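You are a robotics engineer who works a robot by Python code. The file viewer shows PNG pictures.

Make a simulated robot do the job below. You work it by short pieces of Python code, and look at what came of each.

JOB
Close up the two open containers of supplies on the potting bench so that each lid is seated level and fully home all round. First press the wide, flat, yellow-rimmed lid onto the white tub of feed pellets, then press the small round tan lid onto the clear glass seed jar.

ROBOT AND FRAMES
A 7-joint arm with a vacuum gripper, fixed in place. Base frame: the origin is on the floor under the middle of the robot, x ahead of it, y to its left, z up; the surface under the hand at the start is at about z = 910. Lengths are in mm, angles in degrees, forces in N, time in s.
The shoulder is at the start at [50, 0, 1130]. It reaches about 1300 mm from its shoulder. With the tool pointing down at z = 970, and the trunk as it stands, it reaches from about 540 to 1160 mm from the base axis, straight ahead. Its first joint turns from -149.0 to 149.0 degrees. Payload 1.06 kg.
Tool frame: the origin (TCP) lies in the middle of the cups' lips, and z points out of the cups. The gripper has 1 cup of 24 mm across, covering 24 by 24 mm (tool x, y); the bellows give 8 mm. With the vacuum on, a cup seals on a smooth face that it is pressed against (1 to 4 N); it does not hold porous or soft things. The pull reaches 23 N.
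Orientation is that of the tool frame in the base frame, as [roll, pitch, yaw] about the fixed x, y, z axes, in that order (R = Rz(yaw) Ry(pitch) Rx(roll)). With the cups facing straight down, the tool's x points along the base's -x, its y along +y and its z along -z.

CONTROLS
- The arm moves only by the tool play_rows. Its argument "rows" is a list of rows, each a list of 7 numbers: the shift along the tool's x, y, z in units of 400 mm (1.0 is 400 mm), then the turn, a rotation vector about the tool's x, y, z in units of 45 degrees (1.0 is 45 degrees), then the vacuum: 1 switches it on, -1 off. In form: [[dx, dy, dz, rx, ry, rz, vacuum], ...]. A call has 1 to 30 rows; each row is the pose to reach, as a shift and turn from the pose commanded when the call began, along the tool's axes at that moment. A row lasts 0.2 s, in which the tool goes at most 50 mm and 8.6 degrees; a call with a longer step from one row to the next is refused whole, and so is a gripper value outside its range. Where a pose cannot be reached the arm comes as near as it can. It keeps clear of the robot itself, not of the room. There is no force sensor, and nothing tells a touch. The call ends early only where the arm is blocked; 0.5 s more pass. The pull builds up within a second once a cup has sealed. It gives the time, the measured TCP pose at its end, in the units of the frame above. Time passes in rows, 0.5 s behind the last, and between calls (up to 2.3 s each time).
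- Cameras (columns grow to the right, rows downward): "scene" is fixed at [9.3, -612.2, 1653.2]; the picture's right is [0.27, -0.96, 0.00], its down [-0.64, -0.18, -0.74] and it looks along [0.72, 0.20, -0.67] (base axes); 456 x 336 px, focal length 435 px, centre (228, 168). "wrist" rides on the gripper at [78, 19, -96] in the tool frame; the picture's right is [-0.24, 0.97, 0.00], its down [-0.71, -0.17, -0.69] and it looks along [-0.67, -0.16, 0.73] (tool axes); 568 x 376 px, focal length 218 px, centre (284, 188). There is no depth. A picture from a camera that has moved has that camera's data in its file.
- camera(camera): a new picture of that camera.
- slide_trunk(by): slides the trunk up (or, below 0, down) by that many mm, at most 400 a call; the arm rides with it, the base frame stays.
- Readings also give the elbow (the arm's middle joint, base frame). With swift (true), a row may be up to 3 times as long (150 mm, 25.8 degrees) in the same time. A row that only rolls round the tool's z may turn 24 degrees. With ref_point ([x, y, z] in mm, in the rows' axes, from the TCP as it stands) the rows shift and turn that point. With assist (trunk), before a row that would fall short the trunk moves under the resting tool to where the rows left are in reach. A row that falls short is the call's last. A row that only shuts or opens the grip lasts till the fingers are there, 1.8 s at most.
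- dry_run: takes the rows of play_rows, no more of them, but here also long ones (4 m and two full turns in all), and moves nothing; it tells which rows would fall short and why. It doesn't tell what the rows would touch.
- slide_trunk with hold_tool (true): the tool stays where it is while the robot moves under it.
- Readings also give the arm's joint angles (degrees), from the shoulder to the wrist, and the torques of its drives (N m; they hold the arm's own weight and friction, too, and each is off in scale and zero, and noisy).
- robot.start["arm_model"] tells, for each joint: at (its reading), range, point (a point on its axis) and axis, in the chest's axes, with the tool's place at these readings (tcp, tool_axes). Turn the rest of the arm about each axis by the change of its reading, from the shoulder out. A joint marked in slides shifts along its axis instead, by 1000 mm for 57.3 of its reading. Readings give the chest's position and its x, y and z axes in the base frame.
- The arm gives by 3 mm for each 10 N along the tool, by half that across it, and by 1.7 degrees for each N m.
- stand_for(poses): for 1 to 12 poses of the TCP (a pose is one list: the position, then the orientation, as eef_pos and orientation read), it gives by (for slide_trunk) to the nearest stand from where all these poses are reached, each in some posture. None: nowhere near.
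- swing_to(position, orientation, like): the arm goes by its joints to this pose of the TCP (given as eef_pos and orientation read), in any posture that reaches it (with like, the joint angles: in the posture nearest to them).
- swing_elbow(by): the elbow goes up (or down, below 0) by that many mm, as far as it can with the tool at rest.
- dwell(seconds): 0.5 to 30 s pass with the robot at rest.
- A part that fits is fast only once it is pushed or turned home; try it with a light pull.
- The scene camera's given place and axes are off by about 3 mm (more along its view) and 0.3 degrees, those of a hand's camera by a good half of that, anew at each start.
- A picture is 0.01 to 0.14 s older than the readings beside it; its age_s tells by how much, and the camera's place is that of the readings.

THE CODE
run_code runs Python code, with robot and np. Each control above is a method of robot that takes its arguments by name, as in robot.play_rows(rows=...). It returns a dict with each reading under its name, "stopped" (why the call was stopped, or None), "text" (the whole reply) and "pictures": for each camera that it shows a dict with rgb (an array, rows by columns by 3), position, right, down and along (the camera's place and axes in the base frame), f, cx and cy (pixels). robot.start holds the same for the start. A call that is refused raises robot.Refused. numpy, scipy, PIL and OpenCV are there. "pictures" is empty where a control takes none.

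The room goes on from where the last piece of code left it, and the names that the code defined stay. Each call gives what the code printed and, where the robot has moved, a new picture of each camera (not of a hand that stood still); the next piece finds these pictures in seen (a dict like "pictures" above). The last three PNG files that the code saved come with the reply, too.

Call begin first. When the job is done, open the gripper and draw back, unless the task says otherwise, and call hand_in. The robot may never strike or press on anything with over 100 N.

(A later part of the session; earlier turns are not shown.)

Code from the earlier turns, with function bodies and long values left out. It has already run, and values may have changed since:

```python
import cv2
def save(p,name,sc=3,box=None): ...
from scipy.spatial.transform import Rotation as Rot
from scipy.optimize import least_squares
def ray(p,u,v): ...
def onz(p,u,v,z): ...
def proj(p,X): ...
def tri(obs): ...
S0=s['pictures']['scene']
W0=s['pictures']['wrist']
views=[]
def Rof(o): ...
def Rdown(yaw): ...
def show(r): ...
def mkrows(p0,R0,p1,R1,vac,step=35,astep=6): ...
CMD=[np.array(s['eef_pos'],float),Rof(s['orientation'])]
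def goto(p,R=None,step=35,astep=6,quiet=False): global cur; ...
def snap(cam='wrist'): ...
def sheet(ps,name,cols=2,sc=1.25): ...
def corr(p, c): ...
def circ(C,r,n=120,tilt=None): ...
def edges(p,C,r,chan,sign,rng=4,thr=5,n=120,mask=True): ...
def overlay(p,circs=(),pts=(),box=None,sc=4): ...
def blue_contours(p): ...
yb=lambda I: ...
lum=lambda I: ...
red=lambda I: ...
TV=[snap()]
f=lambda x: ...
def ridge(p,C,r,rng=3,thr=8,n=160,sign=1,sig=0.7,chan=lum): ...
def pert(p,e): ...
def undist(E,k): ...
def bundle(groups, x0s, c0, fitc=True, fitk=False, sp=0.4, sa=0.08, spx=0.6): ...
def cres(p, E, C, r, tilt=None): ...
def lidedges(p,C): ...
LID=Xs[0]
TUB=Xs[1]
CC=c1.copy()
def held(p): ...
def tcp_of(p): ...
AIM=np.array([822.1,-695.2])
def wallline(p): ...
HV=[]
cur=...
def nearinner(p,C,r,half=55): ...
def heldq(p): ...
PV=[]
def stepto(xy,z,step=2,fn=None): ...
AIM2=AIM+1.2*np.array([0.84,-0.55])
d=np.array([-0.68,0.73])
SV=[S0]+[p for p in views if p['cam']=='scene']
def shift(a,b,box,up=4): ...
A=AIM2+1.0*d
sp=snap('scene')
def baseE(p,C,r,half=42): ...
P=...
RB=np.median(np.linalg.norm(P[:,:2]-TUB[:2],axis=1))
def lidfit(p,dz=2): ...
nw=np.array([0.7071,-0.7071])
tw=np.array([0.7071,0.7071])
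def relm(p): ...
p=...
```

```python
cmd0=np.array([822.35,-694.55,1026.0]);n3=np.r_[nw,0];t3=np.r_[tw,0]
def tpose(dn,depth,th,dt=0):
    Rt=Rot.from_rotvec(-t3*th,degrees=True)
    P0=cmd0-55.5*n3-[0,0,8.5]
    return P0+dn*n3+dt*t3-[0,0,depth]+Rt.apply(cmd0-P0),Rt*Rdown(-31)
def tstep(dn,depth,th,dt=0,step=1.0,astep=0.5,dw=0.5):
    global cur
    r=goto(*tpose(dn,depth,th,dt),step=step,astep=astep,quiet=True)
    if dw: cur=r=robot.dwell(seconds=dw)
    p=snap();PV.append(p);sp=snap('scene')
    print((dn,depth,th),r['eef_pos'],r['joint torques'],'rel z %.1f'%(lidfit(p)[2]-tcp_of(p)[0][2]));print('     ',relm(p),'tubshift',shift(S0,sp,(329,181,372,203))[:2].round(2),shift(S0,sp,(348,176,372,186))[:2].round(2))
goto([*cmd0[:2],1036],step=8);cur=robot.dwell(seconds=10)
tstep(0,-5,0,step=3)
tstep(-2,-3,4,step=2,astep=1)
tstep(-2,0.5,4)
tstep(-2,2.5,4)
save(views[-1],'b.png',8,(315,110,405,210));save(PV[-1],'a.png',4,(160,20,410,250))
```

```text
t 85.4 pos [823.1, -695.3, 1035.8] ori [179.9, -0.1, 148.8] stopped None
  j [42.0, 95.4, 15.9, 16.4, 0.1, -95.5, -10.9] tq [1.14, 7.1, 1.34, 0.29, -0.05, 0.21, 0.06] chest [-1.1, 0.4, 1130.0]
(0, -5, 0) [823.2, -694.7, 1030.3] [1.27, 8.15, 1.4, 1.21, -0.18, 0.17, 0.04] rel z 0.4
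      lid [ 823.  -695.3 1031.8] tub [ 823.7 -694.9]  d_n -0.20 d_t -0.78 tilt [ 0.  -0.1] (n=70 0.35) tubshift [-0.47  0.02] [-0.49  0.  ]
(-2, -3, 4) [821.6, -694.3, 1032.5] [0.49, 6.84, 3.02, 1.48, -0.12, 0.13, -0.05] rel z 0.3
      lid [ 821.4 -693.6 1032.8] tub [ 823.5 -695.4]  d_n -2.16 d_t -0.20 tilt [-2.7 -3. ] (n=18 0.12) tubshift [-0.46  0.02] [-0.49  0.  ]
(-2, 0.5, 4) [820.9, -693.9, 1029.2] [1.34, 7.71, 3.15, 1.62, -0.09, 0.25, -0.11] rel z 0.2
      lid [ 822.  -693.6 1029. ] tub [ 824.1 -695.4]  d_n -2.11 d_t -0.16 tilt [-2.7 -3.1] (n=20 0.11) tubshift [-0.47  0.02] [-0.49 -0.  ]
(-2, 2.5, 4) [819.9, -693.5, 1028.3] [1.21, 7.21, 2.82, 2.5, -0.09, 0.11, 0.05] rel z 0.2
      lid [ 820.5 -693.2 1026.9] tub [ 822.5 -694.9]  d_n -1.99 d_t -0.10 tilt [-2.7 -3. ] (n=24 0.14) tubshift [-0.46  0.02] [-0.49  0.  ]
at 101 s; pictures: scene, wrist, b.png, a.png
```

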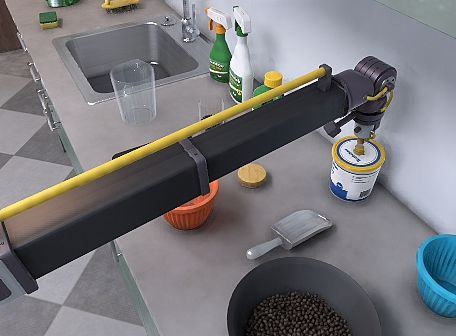

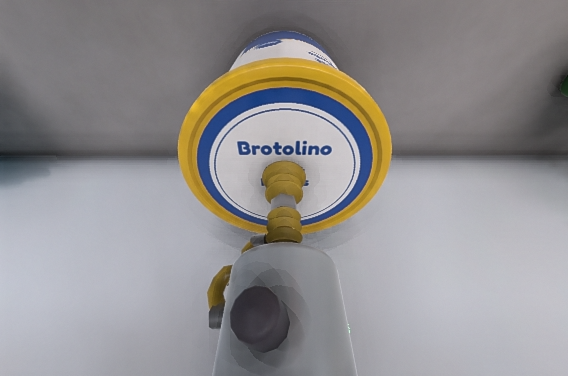

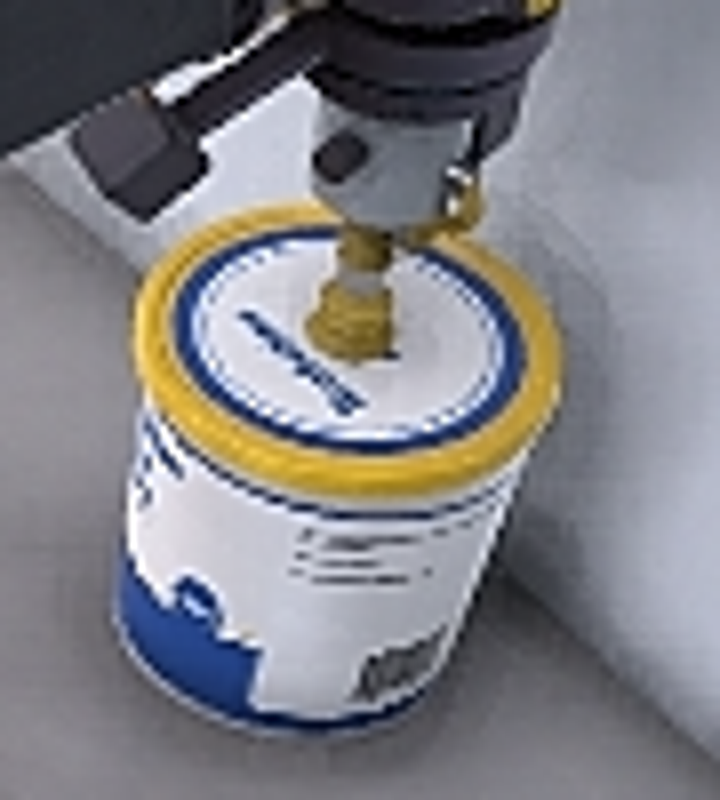

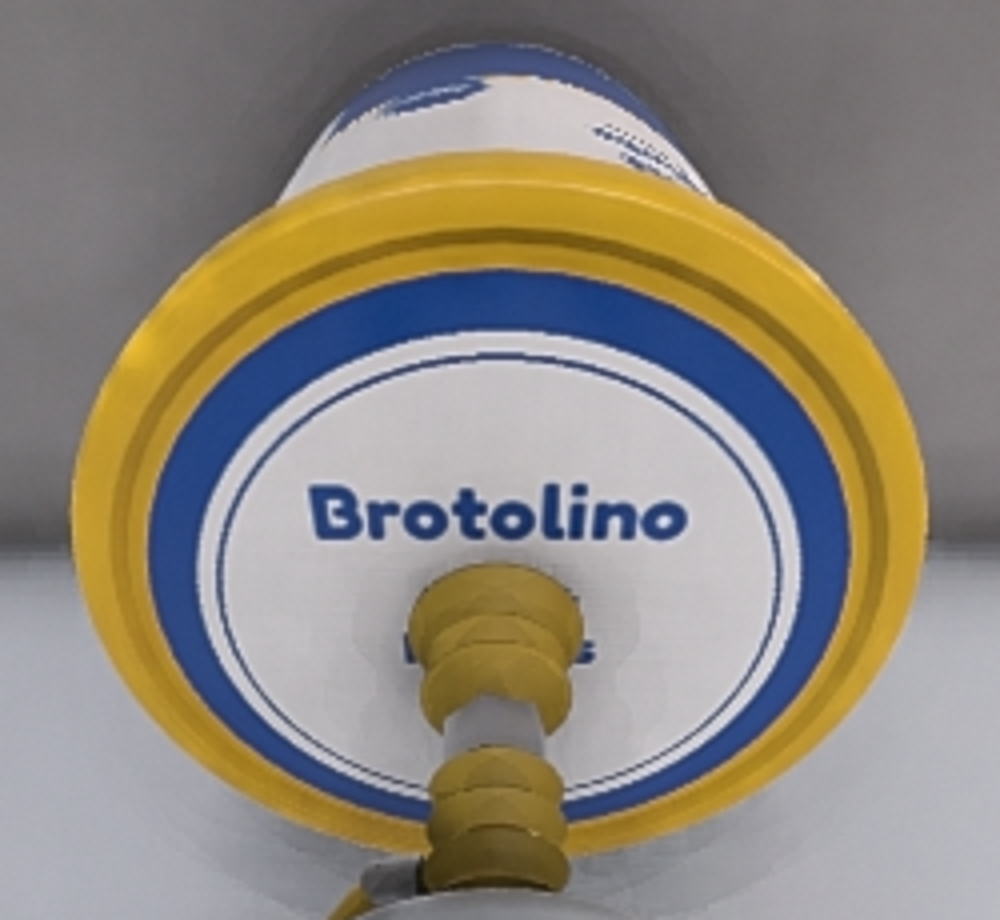

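```python
for dn in (-1,-0.3,0.3,0.9):
    tstep(dn,2.5,4,step=0.4)
```

```text
(-1, 2.5, 4) [820.2, -693.8, 1026.9] [1.6, 7.67, 3.25, 1.62, -0.03, 0.23, -0.01] rel z 0.1
      lid [ 820.5 -694.3 1027.5] tub [ 822.4 -695.5]  d_n -1.53 d_t -0.47 tilt [-2.8 -3. ] (n=68 0.10) tubshift [-0.47  0.02] [-0.49  0.  ]
(-0.3, 2.5, 4) [820.2, -696.4, 1027.4] [0.97, 6.87, 3.46, 2.39, 0.06, 0.13, 0.14] rel z 0.1
      lid [ 822.4 -696.1 1027.3] tub [ 823.2 -696.4]  d_n -0.22 d_t -0.30 tilt [-2.7 -3. ] (n=70 0.14) tubshift [-0.45  0.01] [-0.47  0.  ]
(0.3, 2.5, 4) [820.2, -696.4, 1027.4] [1.18, 7.58, 3.54, 2.96, -0.05, 0.24, -0.07] rel z 0.1
      lid [ 822.4 -696.1 1027.3] tub [ 823.2 -696.5]  d_n -0.19 d_t -0.30 tilt [-2.7 -3. ] (n=70 0.14) tubshift [-0.45  0.01] [-0.47  0.  ]
(0.9, 2.5, 4) [821.2, -695.6, 1027.2] [1.8, 7.52, 2.79, 1.89, 0.07, 0.14, 0.02] rel z 0.1
      lid [ 823.1 -694.9 1026.9] tub [ 823.8 -695.1]  d_n 0.02 d_t -0.34 tilt [-2.7 -3.1] (n=70 0.13) tubshift [-0.13  0.02] [-0.2   0.01]
at 105 s; pictures: scene, wrist
```

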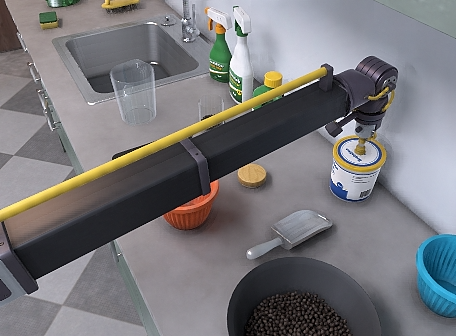

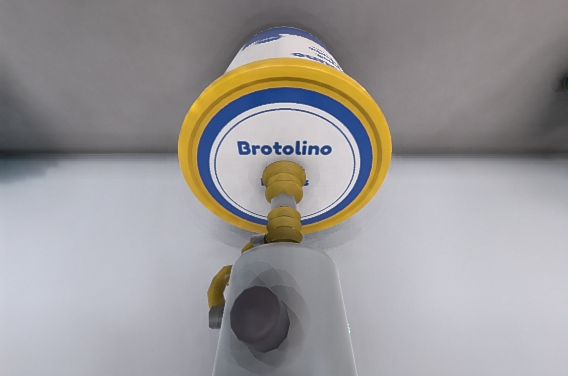

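```python
for a in [(1.1,3.2,3.2),(1.3,3.6,2.2),(1.5,4.0,1.2),(1.6,4.3,0.0)]:
    tstep(*a,step=0.4,astep=0.25)
    if cur['joint torques'][1]<3: break
save(views[-1],'b.png',8,(315,110,405,210));save(PV[-1],'a.png',4,(160,20,410,250))
```

```text
(1.1, 3.2, 3.2) [822.3, -696.0, 1026.0] [0.77, 8.09, 2.19, 1.32, -0.01, 0.2, 0.11] rel z 0.0
      lid [ 823.1 -695.3 1025.5] tub [ 823.3 -695.6]  d_n 0.19 d_t -0.00 tilt [-2.3 -2.5] (n=70 0.14) tubshift [-0.1  -0.05] [-0.05 -0.01]
(1.3, 3.6, 2.2) [824.1, -696.5, 1024.8] [0.37, 7.27, 2.53, 1.19, -0.12, 0.26, 0.11] rel z -0.0
      lid [ 825.3 -696.7 1025.5] tub [ 825.7 -696.6]  d_n 0.06 d_t -0.34 tilt [-1.5 -1.6] (n=70 0.21) tubshift [ 0.1  -0.08] [ 0.29 -0.01]
(1.5, 4.0, 1.2) [822.7, -696.7, 1023.4] [1.67, 7.41, 3.03, 0.93, -0.03, 0.16, 0.08] rel z -0.0
      lid [ 824.3 -696.9 1023.3] tub [ 824.4 -696.9]  d_n 0.17 d_t -0.14 tilt [-1.2 -1. ] (n=70 0.29) tubshift [ 0.09 -0.05] [ 0.25 -0.  ]
(1.6, 4.3, 0.0) [824.3, -695.9, 1022.2] [1.12, 8.09, 2.09, 0.86, 0.01, 0.13, 0.05] rel z -0.1
      lid [ 823.8 -696.8 1022.7] tub [ 824.3 -696.6]  d_n -0.16 d_t -0.45 tilt [-0.2 -0.3] (n=70 0.26) tubshift [ 0.08 -0.08] [ 0.27 -0.01]
at 111 s; pictures: scene, wrist, b.png, a.png
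```

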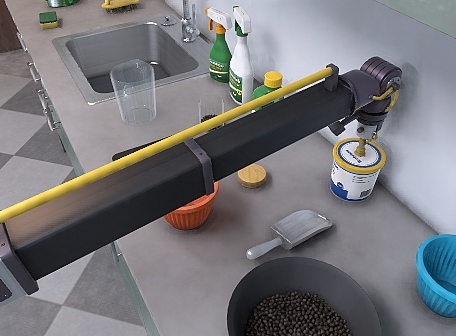

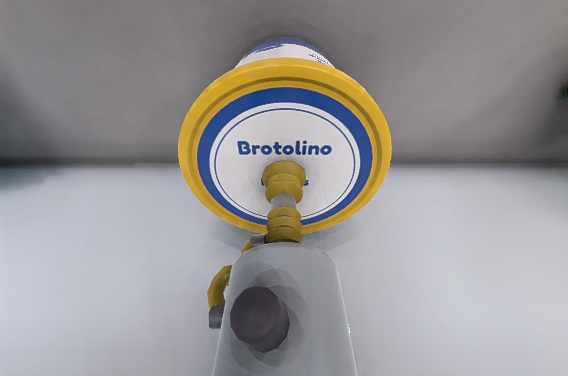

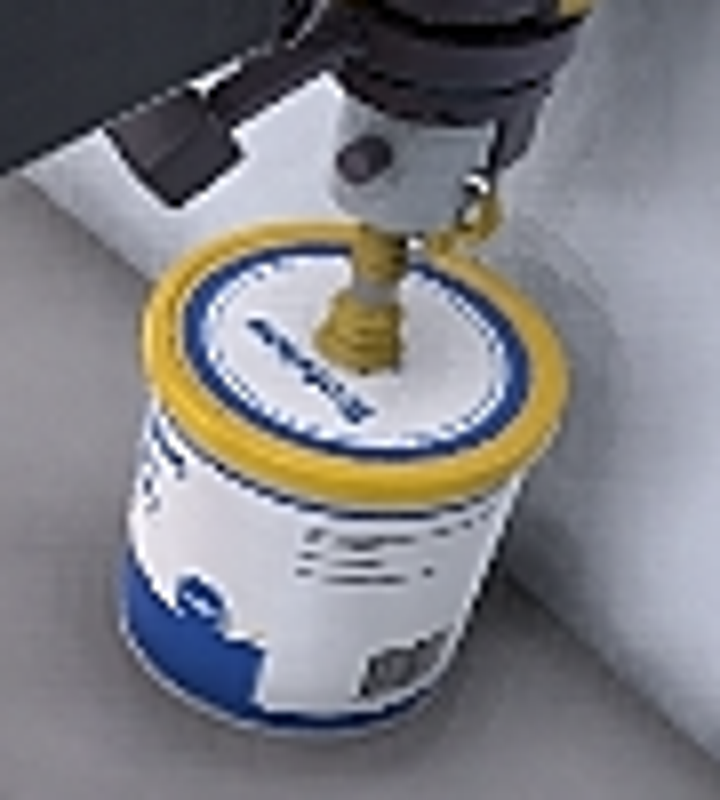

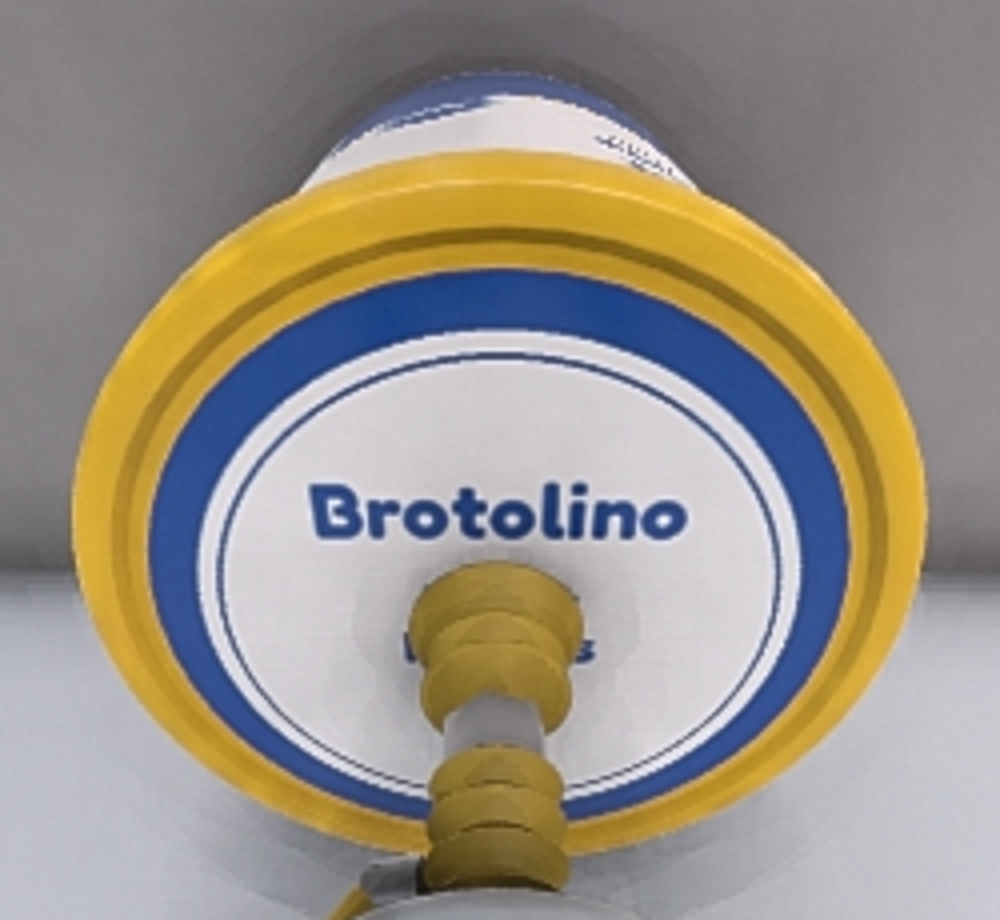

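```python
def pstep(depth,dn=1.4):
    global cur
    r=goto(*tpose(dn,depth,0),step=1.5,quiet=True)
    p=snap();PV.append(p);L=lidfit(p,pstep.dz);pstep.dz=L[2]-tcp_of(p)[0][2]
    print('cmd z %.1f'%CMD[0][2],r['eef_pos'],'F %.1f'%((7.5-r['joint torques'][1])/1.04),r['joint torques'],'lid',L[:3].round(1),'tilt',(L[3:]-.35).round(1),'rel z %.1f'%pstep.dz)
    return (7.5-r['joint torques'][1])/1.04
pstep.dz=0
for dep in (6,8,10,13,16,19,22,25,28):
    F=pstep(dep)
    if F>28 or cur['stopped']: break
save(snap('scene'),'b.png',8,(315,110,405,210));save(PV[-1],'a.png',4,(160,20,410,250))
```

```text
cmd z 1020.0 [822.8, -696.2, 1021.3] F 2.5 [0.79, 4.86, 1.45, -0.19, -0.13, 0.08, 0.12] lid [ 823.7 -697.6 1020.1] tilt [-0. -0.] rel z -0.1
cmd z 1018.0 [822.7, -696.1, 1021.1] F 4.4 [1.41, 2.96, 0.35, -1.02, -0.02, 0.07, -0.06] lid [ 823.5 -697.6 1020.1] tilt [-0. -0.] rel z 0.1
cmd z 1016.0 [823.6, -696.6, 1019.6] F 8.0 [1.01, -0.84, 0.0, -1.83, -0.06, -0.04, 0.12] lid [ 824.1 -696.3 1020.5] tilt [ 0.  -0.1] rel z 0.4
cmd z 1013.0 [824.3, -696.9, 1017.0] F 10.3 [-0.36, -3.22, 0.2, -0.63, 0.0, -0.12, 0.02] lid [ 824.6 -697.5 1020.4] tilt [-0. -0.] rel z 1.5
cmd z 1010.0 [822.9, -696.3, 1016.4] F 14.5 [1.19, -7.59, -2.38, -3.48, -0.09, -0.25, 0.03] lid [ 824.3 -696.  1020.5] tilt [ 0.  -0.1] rel z 2.8
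cmd z 1007.0 [823.3, -696.4, 1015.8] F 18.2 [0.99, -11.43, -4.09, -3.68, -0.22, -0.53, 0.0] lid [ 823.2 -696.  1019.6] tilt [-0.1 -0.1] rel z 4.2
cmd z 1004.0 [823.1, -695.7, 1014.2] F 19.7 [1.24, -12.99, -3.67, -4.75, -0.14, -0.47, 0.06] lid [ 824.1 -696.5 1020.3] tilt [-0.1 -0.1] rel z 5.6
cmd z 1001.0 [823.6, -696.6, 1013.8] F 21.4 [0.32, -14.73, -3.26, -4.08, 0.06, -0.34, -0.02] lid [ 823.9 -696.8 1019.4] tilt [-0.1 -0. ] rel z 7.7
cmd z 998.0 [823.1, -697.1, 1012.8] F 25.7 [1.17, -19.27, -4.91, -6.12, -0.05, -0.52, 0.02] lid [ 823.5 -697.8 1019.5] tilt [-0.1 -0. ] rel z 8.6
at 118 s; pictures: scene, wrist, b.png, a.png
```

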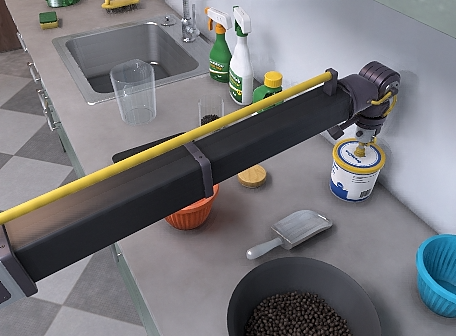

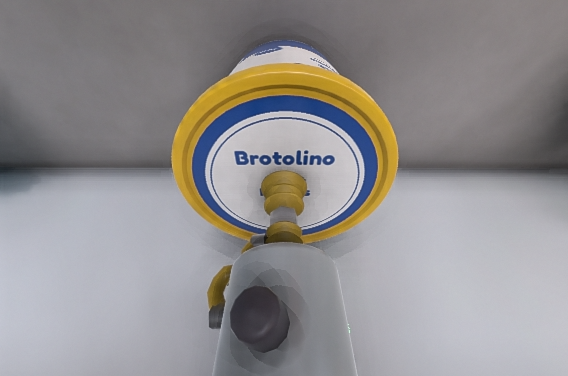

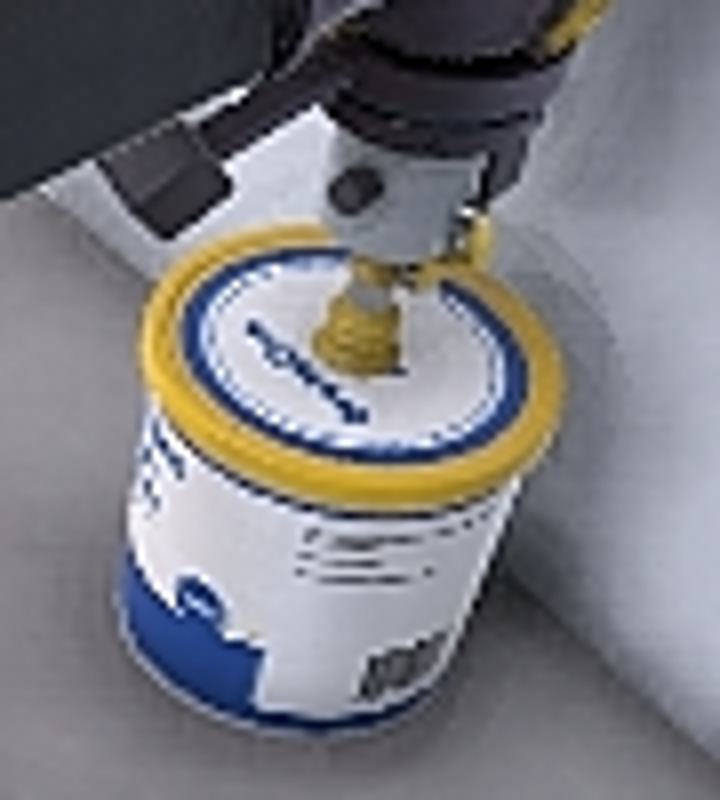

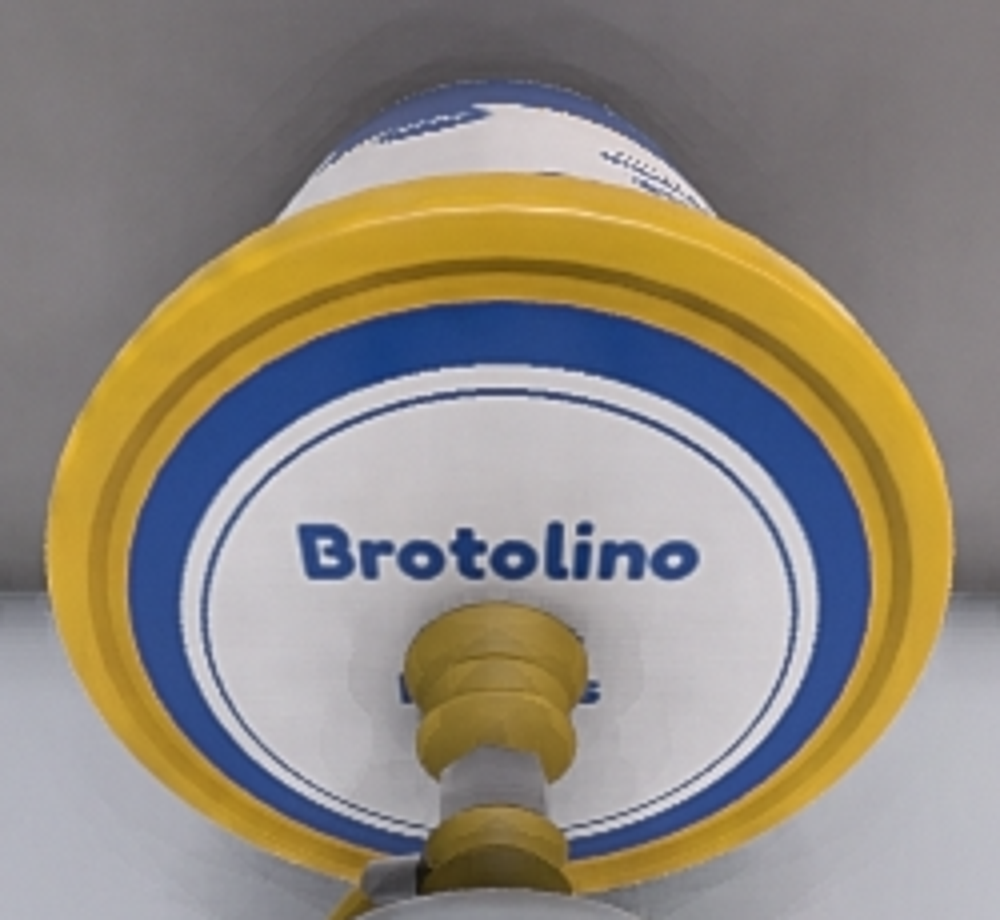

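```python
Sref=views[-1]
def lidshift(sp): return shift(Sref,sp,(334,158,378,174)).round(2),shift(Sref,sp,(329,181,372,203)).round(2)
SS=[p for p in views if p['cam']=='scene']
print('before press',lidshift(SS[-2]))
for dep in (30,32,34,36,38,40):
    F=pstep(dep);print('    ',lidshift(snap('scene')))
    if F>44 or cur['stopped'] or cur['eef_pos'][2]-CMD[0][2]>25: break
save(snap('scene'),'b.png',8,(315,110,405,210));save(PV[-1],'a.png',4,(160,20,410,250))
```

```text
before press (array([ 0.13, -0.17,  0.88]), array([ 0.08, -0.07,  0.98]))
cmd z 996.0 [823.1, -697.1, 1012.7] F 29.0 [0.89, -22.61, -5.02, -7.26, -0.04, -0.69, 0.18] lid [ 823.5 -697.9 1019.6] tilt [-0.1  0. ] rel z 8.7
     (array([-0.01,  0.01,  1.  ]), array([-0.01,  0.01,  1.  ]))
cmd z 994.0 [823.1, -697.1, 1012.6] F 31.8 [-1.28, -25.56, -5.24, -5.95, 0.0, -0.41, 0.16] lid [ 823.5 -697.8 1019.6] tilt [-0.1  0. ] rel z 8.8
     (array([-0.04,  0.01,  1.  ]), array([-0.02,  0.01,  1.  ]))
cmd z 992.0 [823.1, -697.1, 1012.6] F 33.6 [2.17, -27.46, -5.28, -6.43, -0.24, -0.49, 0.14] lid [ 823.5 -697.8 1019.5] tilt [-0.1  0. ] rel z 8.9
     (array([-0.03,  0.01,  1.  ]), array([-0.03,  0.01,  1.  ]))
cmd z 990.0 [823.0, -697.0, 1012.5] F 38.1 [1.53, -32.12, -7.57, -9.3, -0.17, -0.95, 0.06] lid [ 823.4 -697.7 1019.5] tilt [-0.1 -0. ] rel z 8.9
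     (array([-0.06,  0.03,  0.99]), array([-0.03,  0.02,  1.  ]))
cmd z 988.0 [823.0, -697.1, 1012.4] F 39.4 [2.69, -33.46, -5.41, -7.43, -0.07, -0.58, -0.05] lid [ 823.4 -697.7 1019.6] tilt [-0.1 -0. ] rel z 9.0
     (array([-0.07,  0.03,  0.99]), array([-0.04,  0.02,  1.  ]))
cmd z 986.0 [823.0, -697.0, 1012.3] F 42.2 [2.37, -36.42, -6.68, -7.59, -0.07, -0.68, -0.01] lid [ 824.6 -696.4 1019.4] tilt [-0.1 -0.1] rel z 9.1
     (array([-0.09,  0.04,  0.98]), array([-0.05,  0.03,  0.99]))
at 121 s; pictures: scene, wrist, b.png, a.png
```

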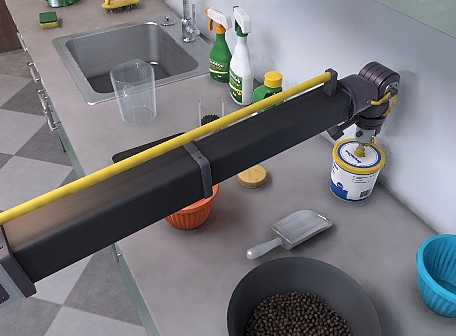

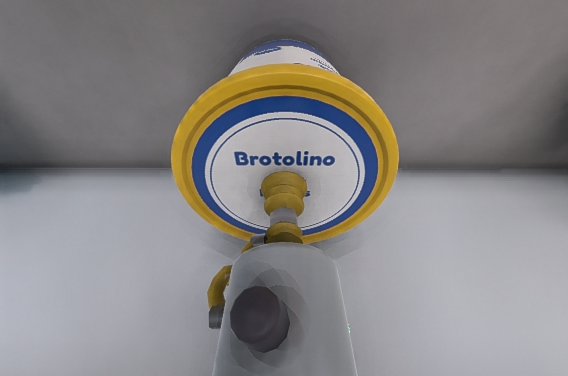

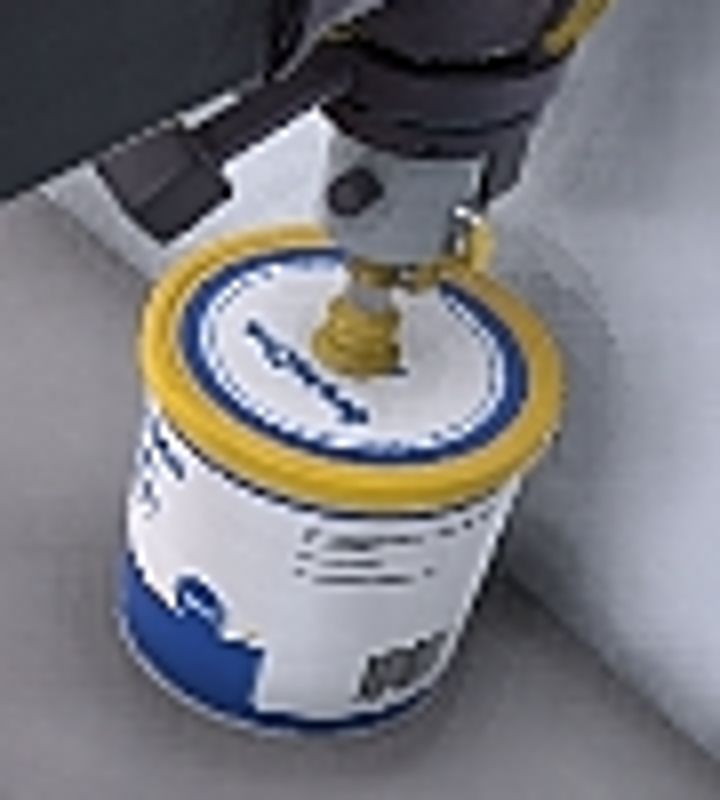

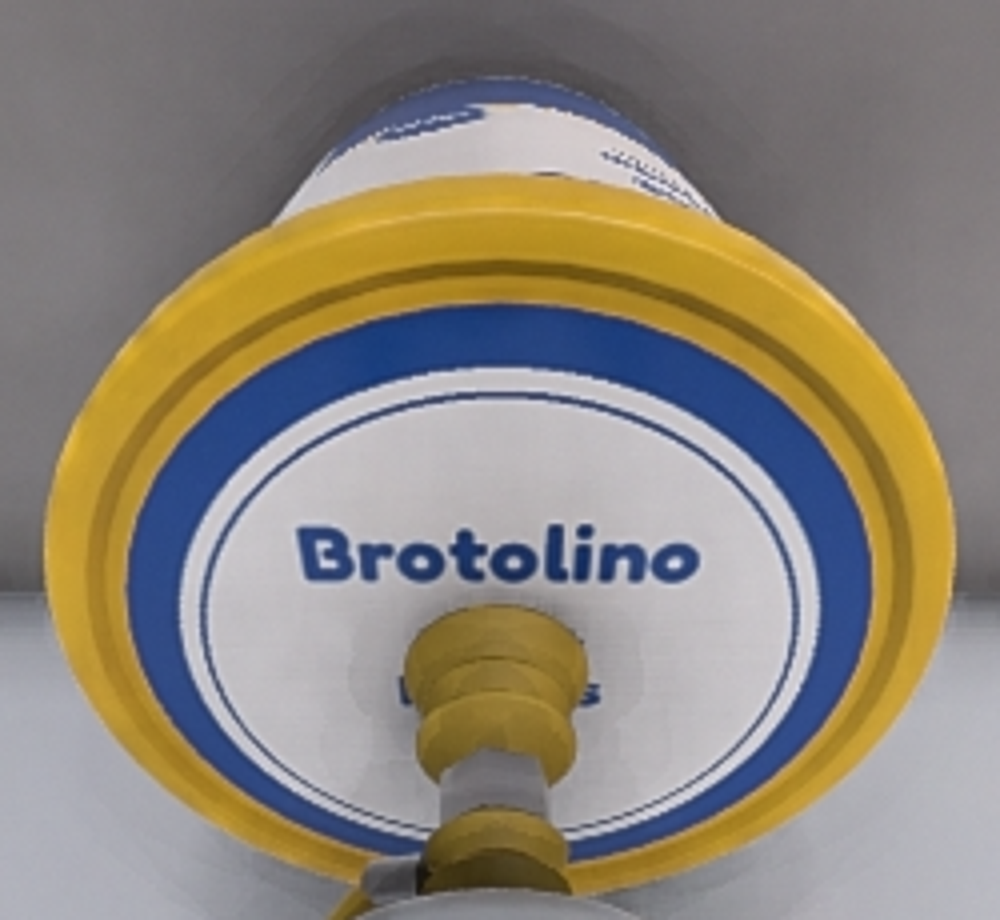

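```python
goto(*tpose(1.4,10,0),step=3,quiet=True)
for dep in (8,6,4,2.5):
    F=pstep(dep);cur=robot.dwell(seconds=2);F=pstep(dep);print('    ',lidshift(snap('scene')))
save(snap('scene'),'b.png',8,(315,110,405,210));save(PV[-1],'a.png',4,(160,20,410,250))
```

```text
cmd z 1018.0 [823.6, -696.1, 1018.0] F -0.5 [0.78, 8.07, 1.71, 1.14, -0.08, 0.07, 0.04] lid [ 823.  -697.1 1024.8] tilt [-0.2 -0.2] rel z 7.0
cmd z 1018.0 [823.5, -696.1, 1017.6] F -0.9 [0.81, 8.43, 0.85, 0.84, 0.02, 0.04, -0.05] lid [ 823.  -697.1 1022.4] tilt [-0.2 -0.2] rel z 5.1
     (array([ 0.26, -0.96,  0.95]), array([ 0.38, -0.88,  0.96]))
cmd z 1020.0 [823.9, -696.7, 1020.5] F -1.5 [0.66, 9.02, 1.91, 0.6, -0.11, 0.06, -0.06] lid [ 824.9 -696.5 1023.9] tilt [-0.2 -0.2] rel z 4.5
cmd z 1020.0 [823.9, -696.7, 1020.3] F -1.4 [1.05, 8.92, 0.89, -0.39, 0.01, 0.01, 0.08] lid [ 824.9 -696.5 1022.4] tilt [-0.2 -0.2] rel z 3.1
     (array([ 0.4 , -0.96,  0.95]), array([ 0.52, -0.94,  0.97]))
cmd z 1022.0 [824.6, -697.6, 1021.9] F -0.7 [0.63, 8.21, 2.15, 0.19, -0.05, 0.01, -0.06] lid [ 825.8 -697.5 1023.5] tilt [-0.3 -0.2] rel z 2.8
cmd z 1022.0 [824.6, -697.7, 1021.7] F -1.2 [1.42, 8.71, 1.73, 0.85, -0.08, 0.28, 0.12] lid [ 825.8 -697.4 1022.4] tilt [-0.2 -0.2] rel z 1.9
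     (array([ 0.49, -1.  ,  0.96]), array([ 0.61, -1.  ,  0.97]))
cmd z 1023.5 [823.0, -696.2, 1022.8] F -0.2 [1.23, 7.72, 1.69, 0.97, -0.06, 0.12, -0.03] lid [ 824.7 -696.7 1024.8] tilt [-0.2 -0.2] rel z 1.7
cmd z 1023.5 [823.1, -696.3, 1022.6] F -1.6 [0.66, 9.18, 1.49, 0.4, 0.03, -0.02, 0.06] lid [ 824.8 -696.8 1023.9] tilt [-0.2 -0.1] rel z 1.0
     (array([ 0.13, -0.95,  0.97]), array([ 0.22, -0.89,  0.97]))
at 135 s; pictures: scene, wrist, b.png, a.png
```

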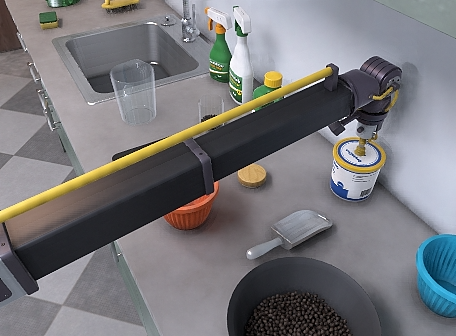

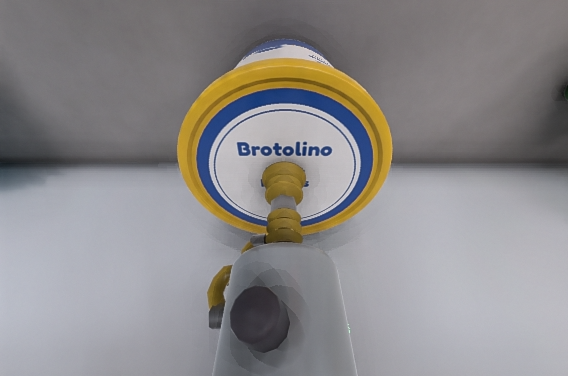

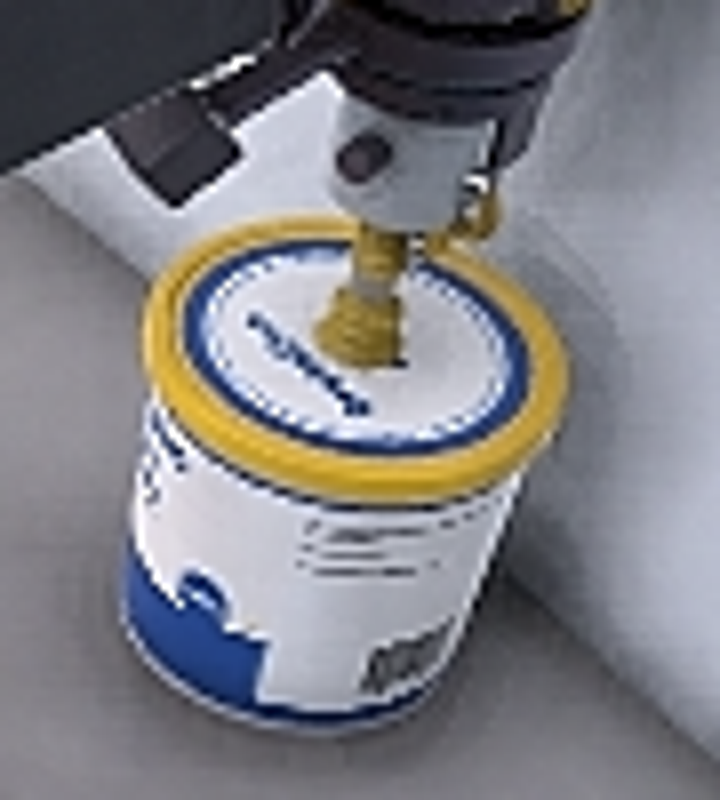

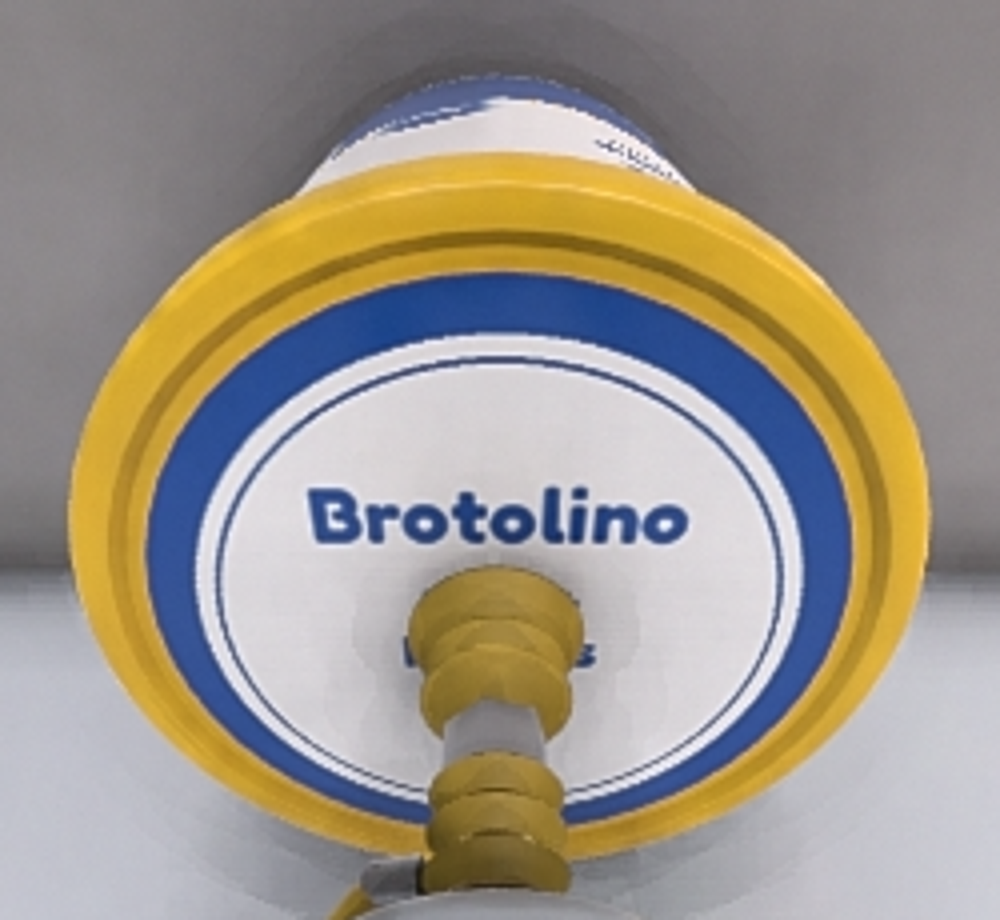

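```python
F=pstep(7);F=pstep(10)
VAC=-1
F=pstep(10);cur=robot.dwell(seconds=1.5);show(cur)
goto([*CMD[0][:2],1030],step=3)
goto([815,-690,1065],step=10)
FV=[snap()];sp=snap('scene');print(lidshift(sp))
goto([815,-690,1065],Rdown(-121));FV.append(snap())
goto([815,-690,1065],Rdown(-31),quiet=True)
goto([815,-690,1065],Rdown(59));FV.append(snap())
for p in FV:
    q=corr(p,CC[:7]);C=np.array([824,-696.8,1020.])
    Es=lidedges(p,C)
    f=lambda x:np.concatenate([cres(q,Es[0],x[:3],LID[3],x[3:5]),cres(q,Es[1],x[:3],LID[4],x[3:5])])
    print(least_squares(f,np.r_[C,0,0],loss='soft_l1',f_scale=0.4).x.round(1))
sheet([p['rgb'][10:220,160:410] for p in FV]+[cv2.resize(sp['rgb'][125:209,305:405],(250,210),interpolation=cv2.INTER_CUBIC)],'a.png',2,3)
```

```text
cmd z 1019.0 [822.7, -697.3, 1019.3] F 2.8 [0.26, 4.56, 0.62, -0.73, -0.11, 0.18, -0.03] lid [ 823.8 -696.4 1019.6] tilt [ 0.  -0.1] rel z 0.8
cmd z 1016.0 [822.7, -697.2, 1019.0] F 5.7 [0.31, 1.61, 0.37, -1.09, 0.01, -0.13, 0.14] lid [ 823.6 -696.3 1019.6] tilt [ 0.  -0.1] rel z 1.1
cmd z 1016.0 [822.9, -696.5, 1018.1] F -18.9 [1.14, 27.2, 3.52, 1.57, -0.06, 0.05, -0.01] lid [ 824.1 -696.1 1021.2] tilt [-0.1 -0. ] rel z 3.2
t 139.2 pos [822.9, -696.5, 1018.1] ori [179.8, 0.0, 148.8] stopped None
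  j [42.1, 94.4, 15.9, 16.4, 0.2, -94.5, -10.9] tq [0.95, 27.8, 2.68, 2.35, -0.09, 0.16, 0.08] chest [-0.6, -0.2, 1130.1]
t 140.6 pos [823.5, -695.7, 1028.9] ori [179.8, 0.0, 148.8] stopped None
  j [42.0, 95.1, 16.0, 16.5, 0.2, -95.2, -10.8] tq [1.62, 29.48, 3.04, 3.64, -0.04, 0.14, -0.04] chest [-0.4, -0.4, 1130.1]
t 141.8 pos [815.0, -690.2, 1064.2] ori [179.8, 0.0, 148.8] stopped None
  j [42.1, 97.1, 15.8, 16.2, 0.2, -97.2, -10.9] tq [1.02, 30.45, 4.36, 2.64, -0.04, 0.07, -0.05] chest [-0.4, -0.4, 1130.1]
(array([0.19, 0.01, 0.96]), array([0.16, 0.05, 0.99]))
t 145.2 pos [815.3, -691.2, 1064.7] ori [179.9, -0.2, 59.0] stopped None
  j [42.1, 97.1, 15.8, 16.2, 0.2, -97.0, 78.9] tq [1.52, 30.09, 4.78, 3.58, -0.09, 0.11, 0.08] chest [-0.4, -0.4, 1130.1]
t 152.3 pos [815.2, -691.4, 1064.9] ori [-179.9, 0.0, -121.0] stopped None
  j [42.1, 97.1, 15.8, 16.2, -0.1, -97.1, -101.1] tq [1.18, 29.39, 3.87, 3.73, -0.01, 0.05, 0.11] chest [-0.4, -0.5, 1130.1]
[ 824.7 -696.8 1019.8    0.4    0.4]
[ 823.7 -696.9 1019.8    0.3   -0.4]
[ 823.1 -696.8 1020.9   -0.3    0.3]
at 152 s; pictures: scene, wrist, a.png
```

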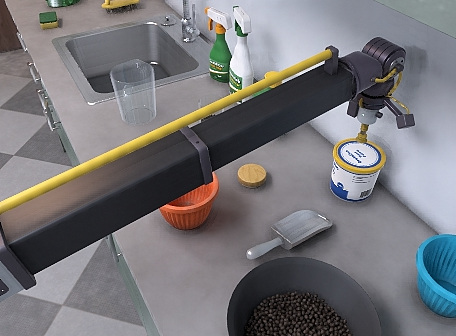

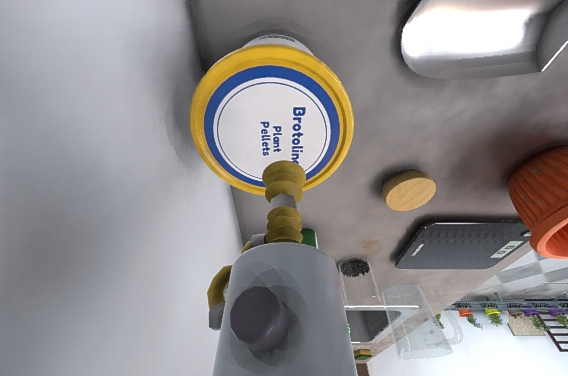

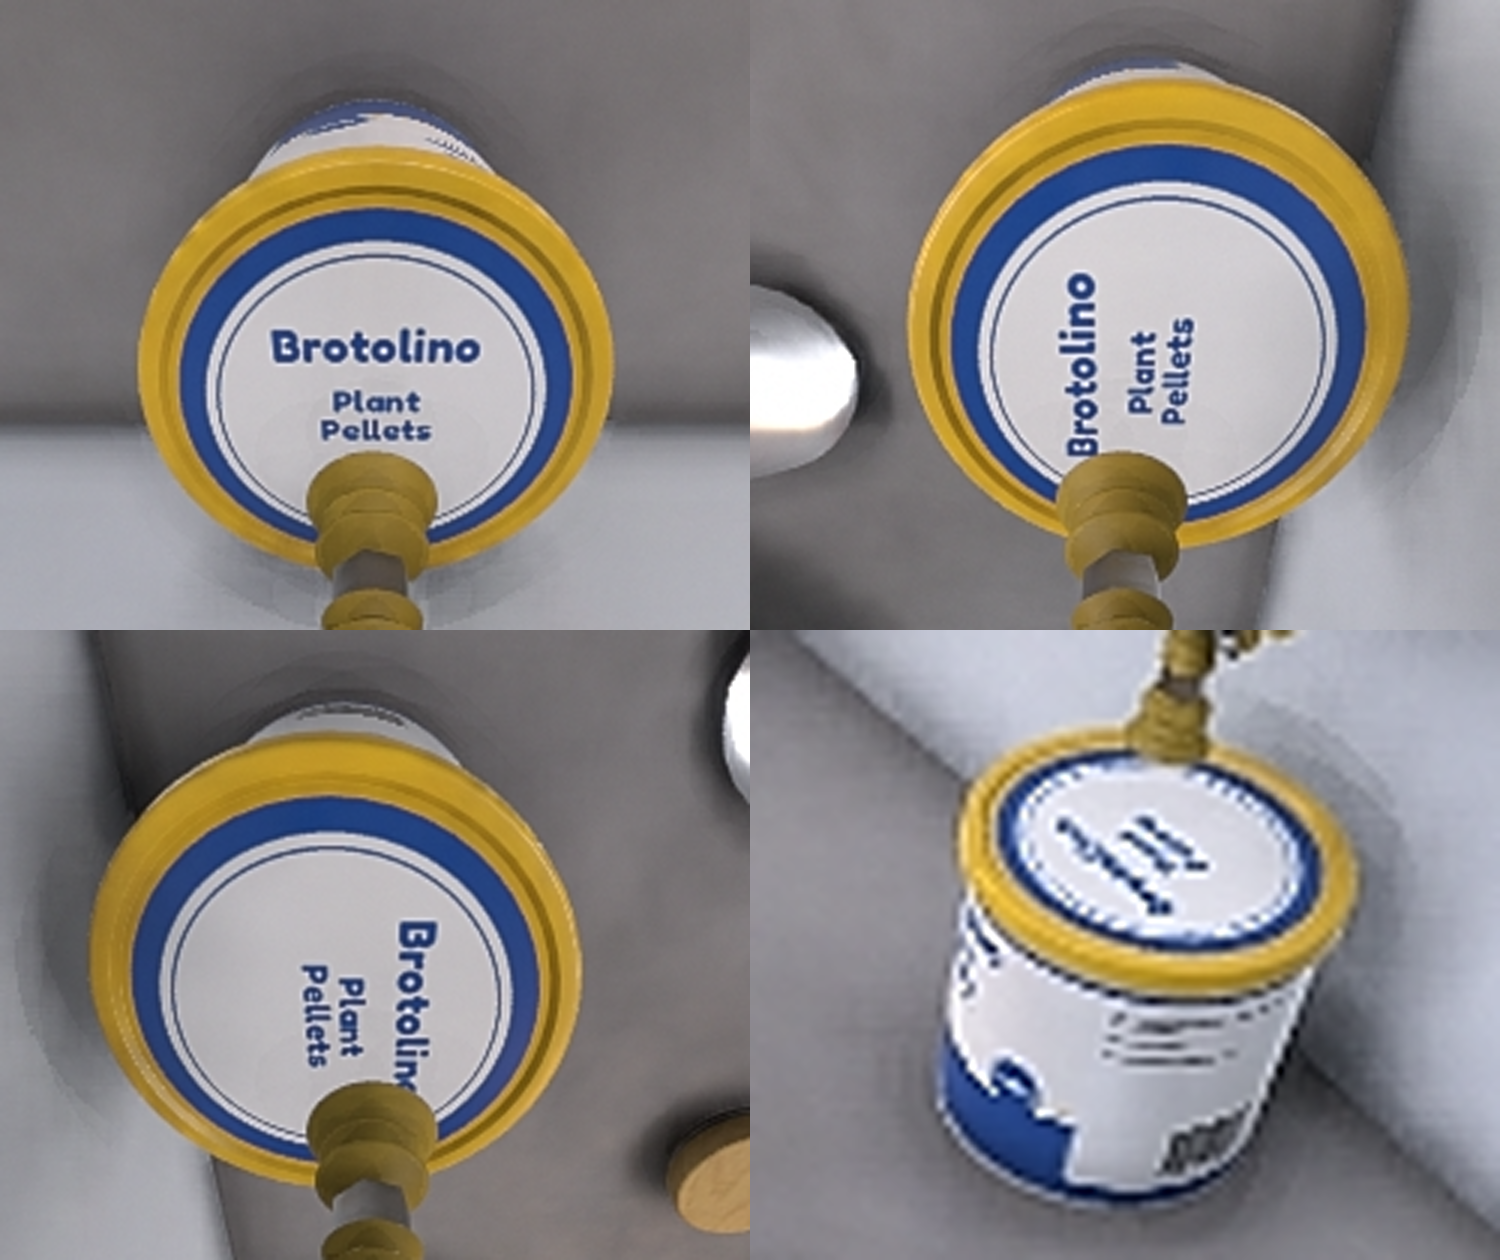

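```python
goto([740,-600,1080],Rdown(30))
goto([788,-458,1040],Rdown(0))
NV=[snap()];SC=snap('scene')
W1=views[0]
print('white bottle base',onz(S0,722/3,300/3,910),'green spray base',onz(S0,660/3,232/3,910),'jug base',onz(S0,138,113,910),'green can',onz(S0,810/3,385/3,910))
Sb=SV[1]
print('white head',tri([(Sb,241,17),(W0,1065/2.5,745/2.5)]))
print('green head',tri([(Sb,217,16),(W0,1145/2.5,725/2.5)]))
print('jug top',tri([(Sb,131,71),(W1,1265/2.5,690/2.5)]))
for yaw,z in [(0,975),(90,975),(0,975),(-90,975),(-170,975)]:
    goto([788,-458,z],Rdown(yaw),quiet=True);cur=robot.dwell(seconds=0.5);NV.append(snap())
sheet(NV,'a.png',2,1.25)
```

```text
t 153.7 pos [740.7, -600.2, 1078.4] ori [-179.7, -0.1, -150.2] stopped None
  j [41.0, 98.9, 12.6, 12.9, -0.1, -98.6, -70.8] tq [1.51, 26.62, 5.41, 5.12, -0.05, 0.16, 0.07] chest [-0.4, -0.5, 1130.1]
t 155.1 pos [789.0, -457.7, 1039.0] ori [-179.5, -0.1, 179.9] stopped None
  j [31.7, 96.8, 11.2, 11.5, -0.4, -96.7, -31.8] tq [0.15, 25.26, 4.26, 3.62, 0.11, -0.03, -0.05] chest [-0.5, -0.5, 1130.1]
white bottle base [1122.0394073  -336.18527692  910.        ] green spray base [1236.01480562 -235.13165558  910.        ] jug base [970.1382445 -59.646822  910.       ] green can [1003.05946795 -453.69337525  910.        ]
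white head (array([1228.47600541, -307.91023016, 1129.53038528]), [array([ 1. , -0.6]), array([ 1.1, -1.3])])
green head (array([1312.16542905, -207.46791851, 1089.50916772]), [array([ 0.9, -1.1]), array([ 0.5, -1.9])])
jug top (array([1023.53402874,  -28.57326391, 1016.40357989]), [array([-0.1,  0.1]), array([-0.1,  0.1])])
at 172 s; pictures: scene, wrist, a.png
```

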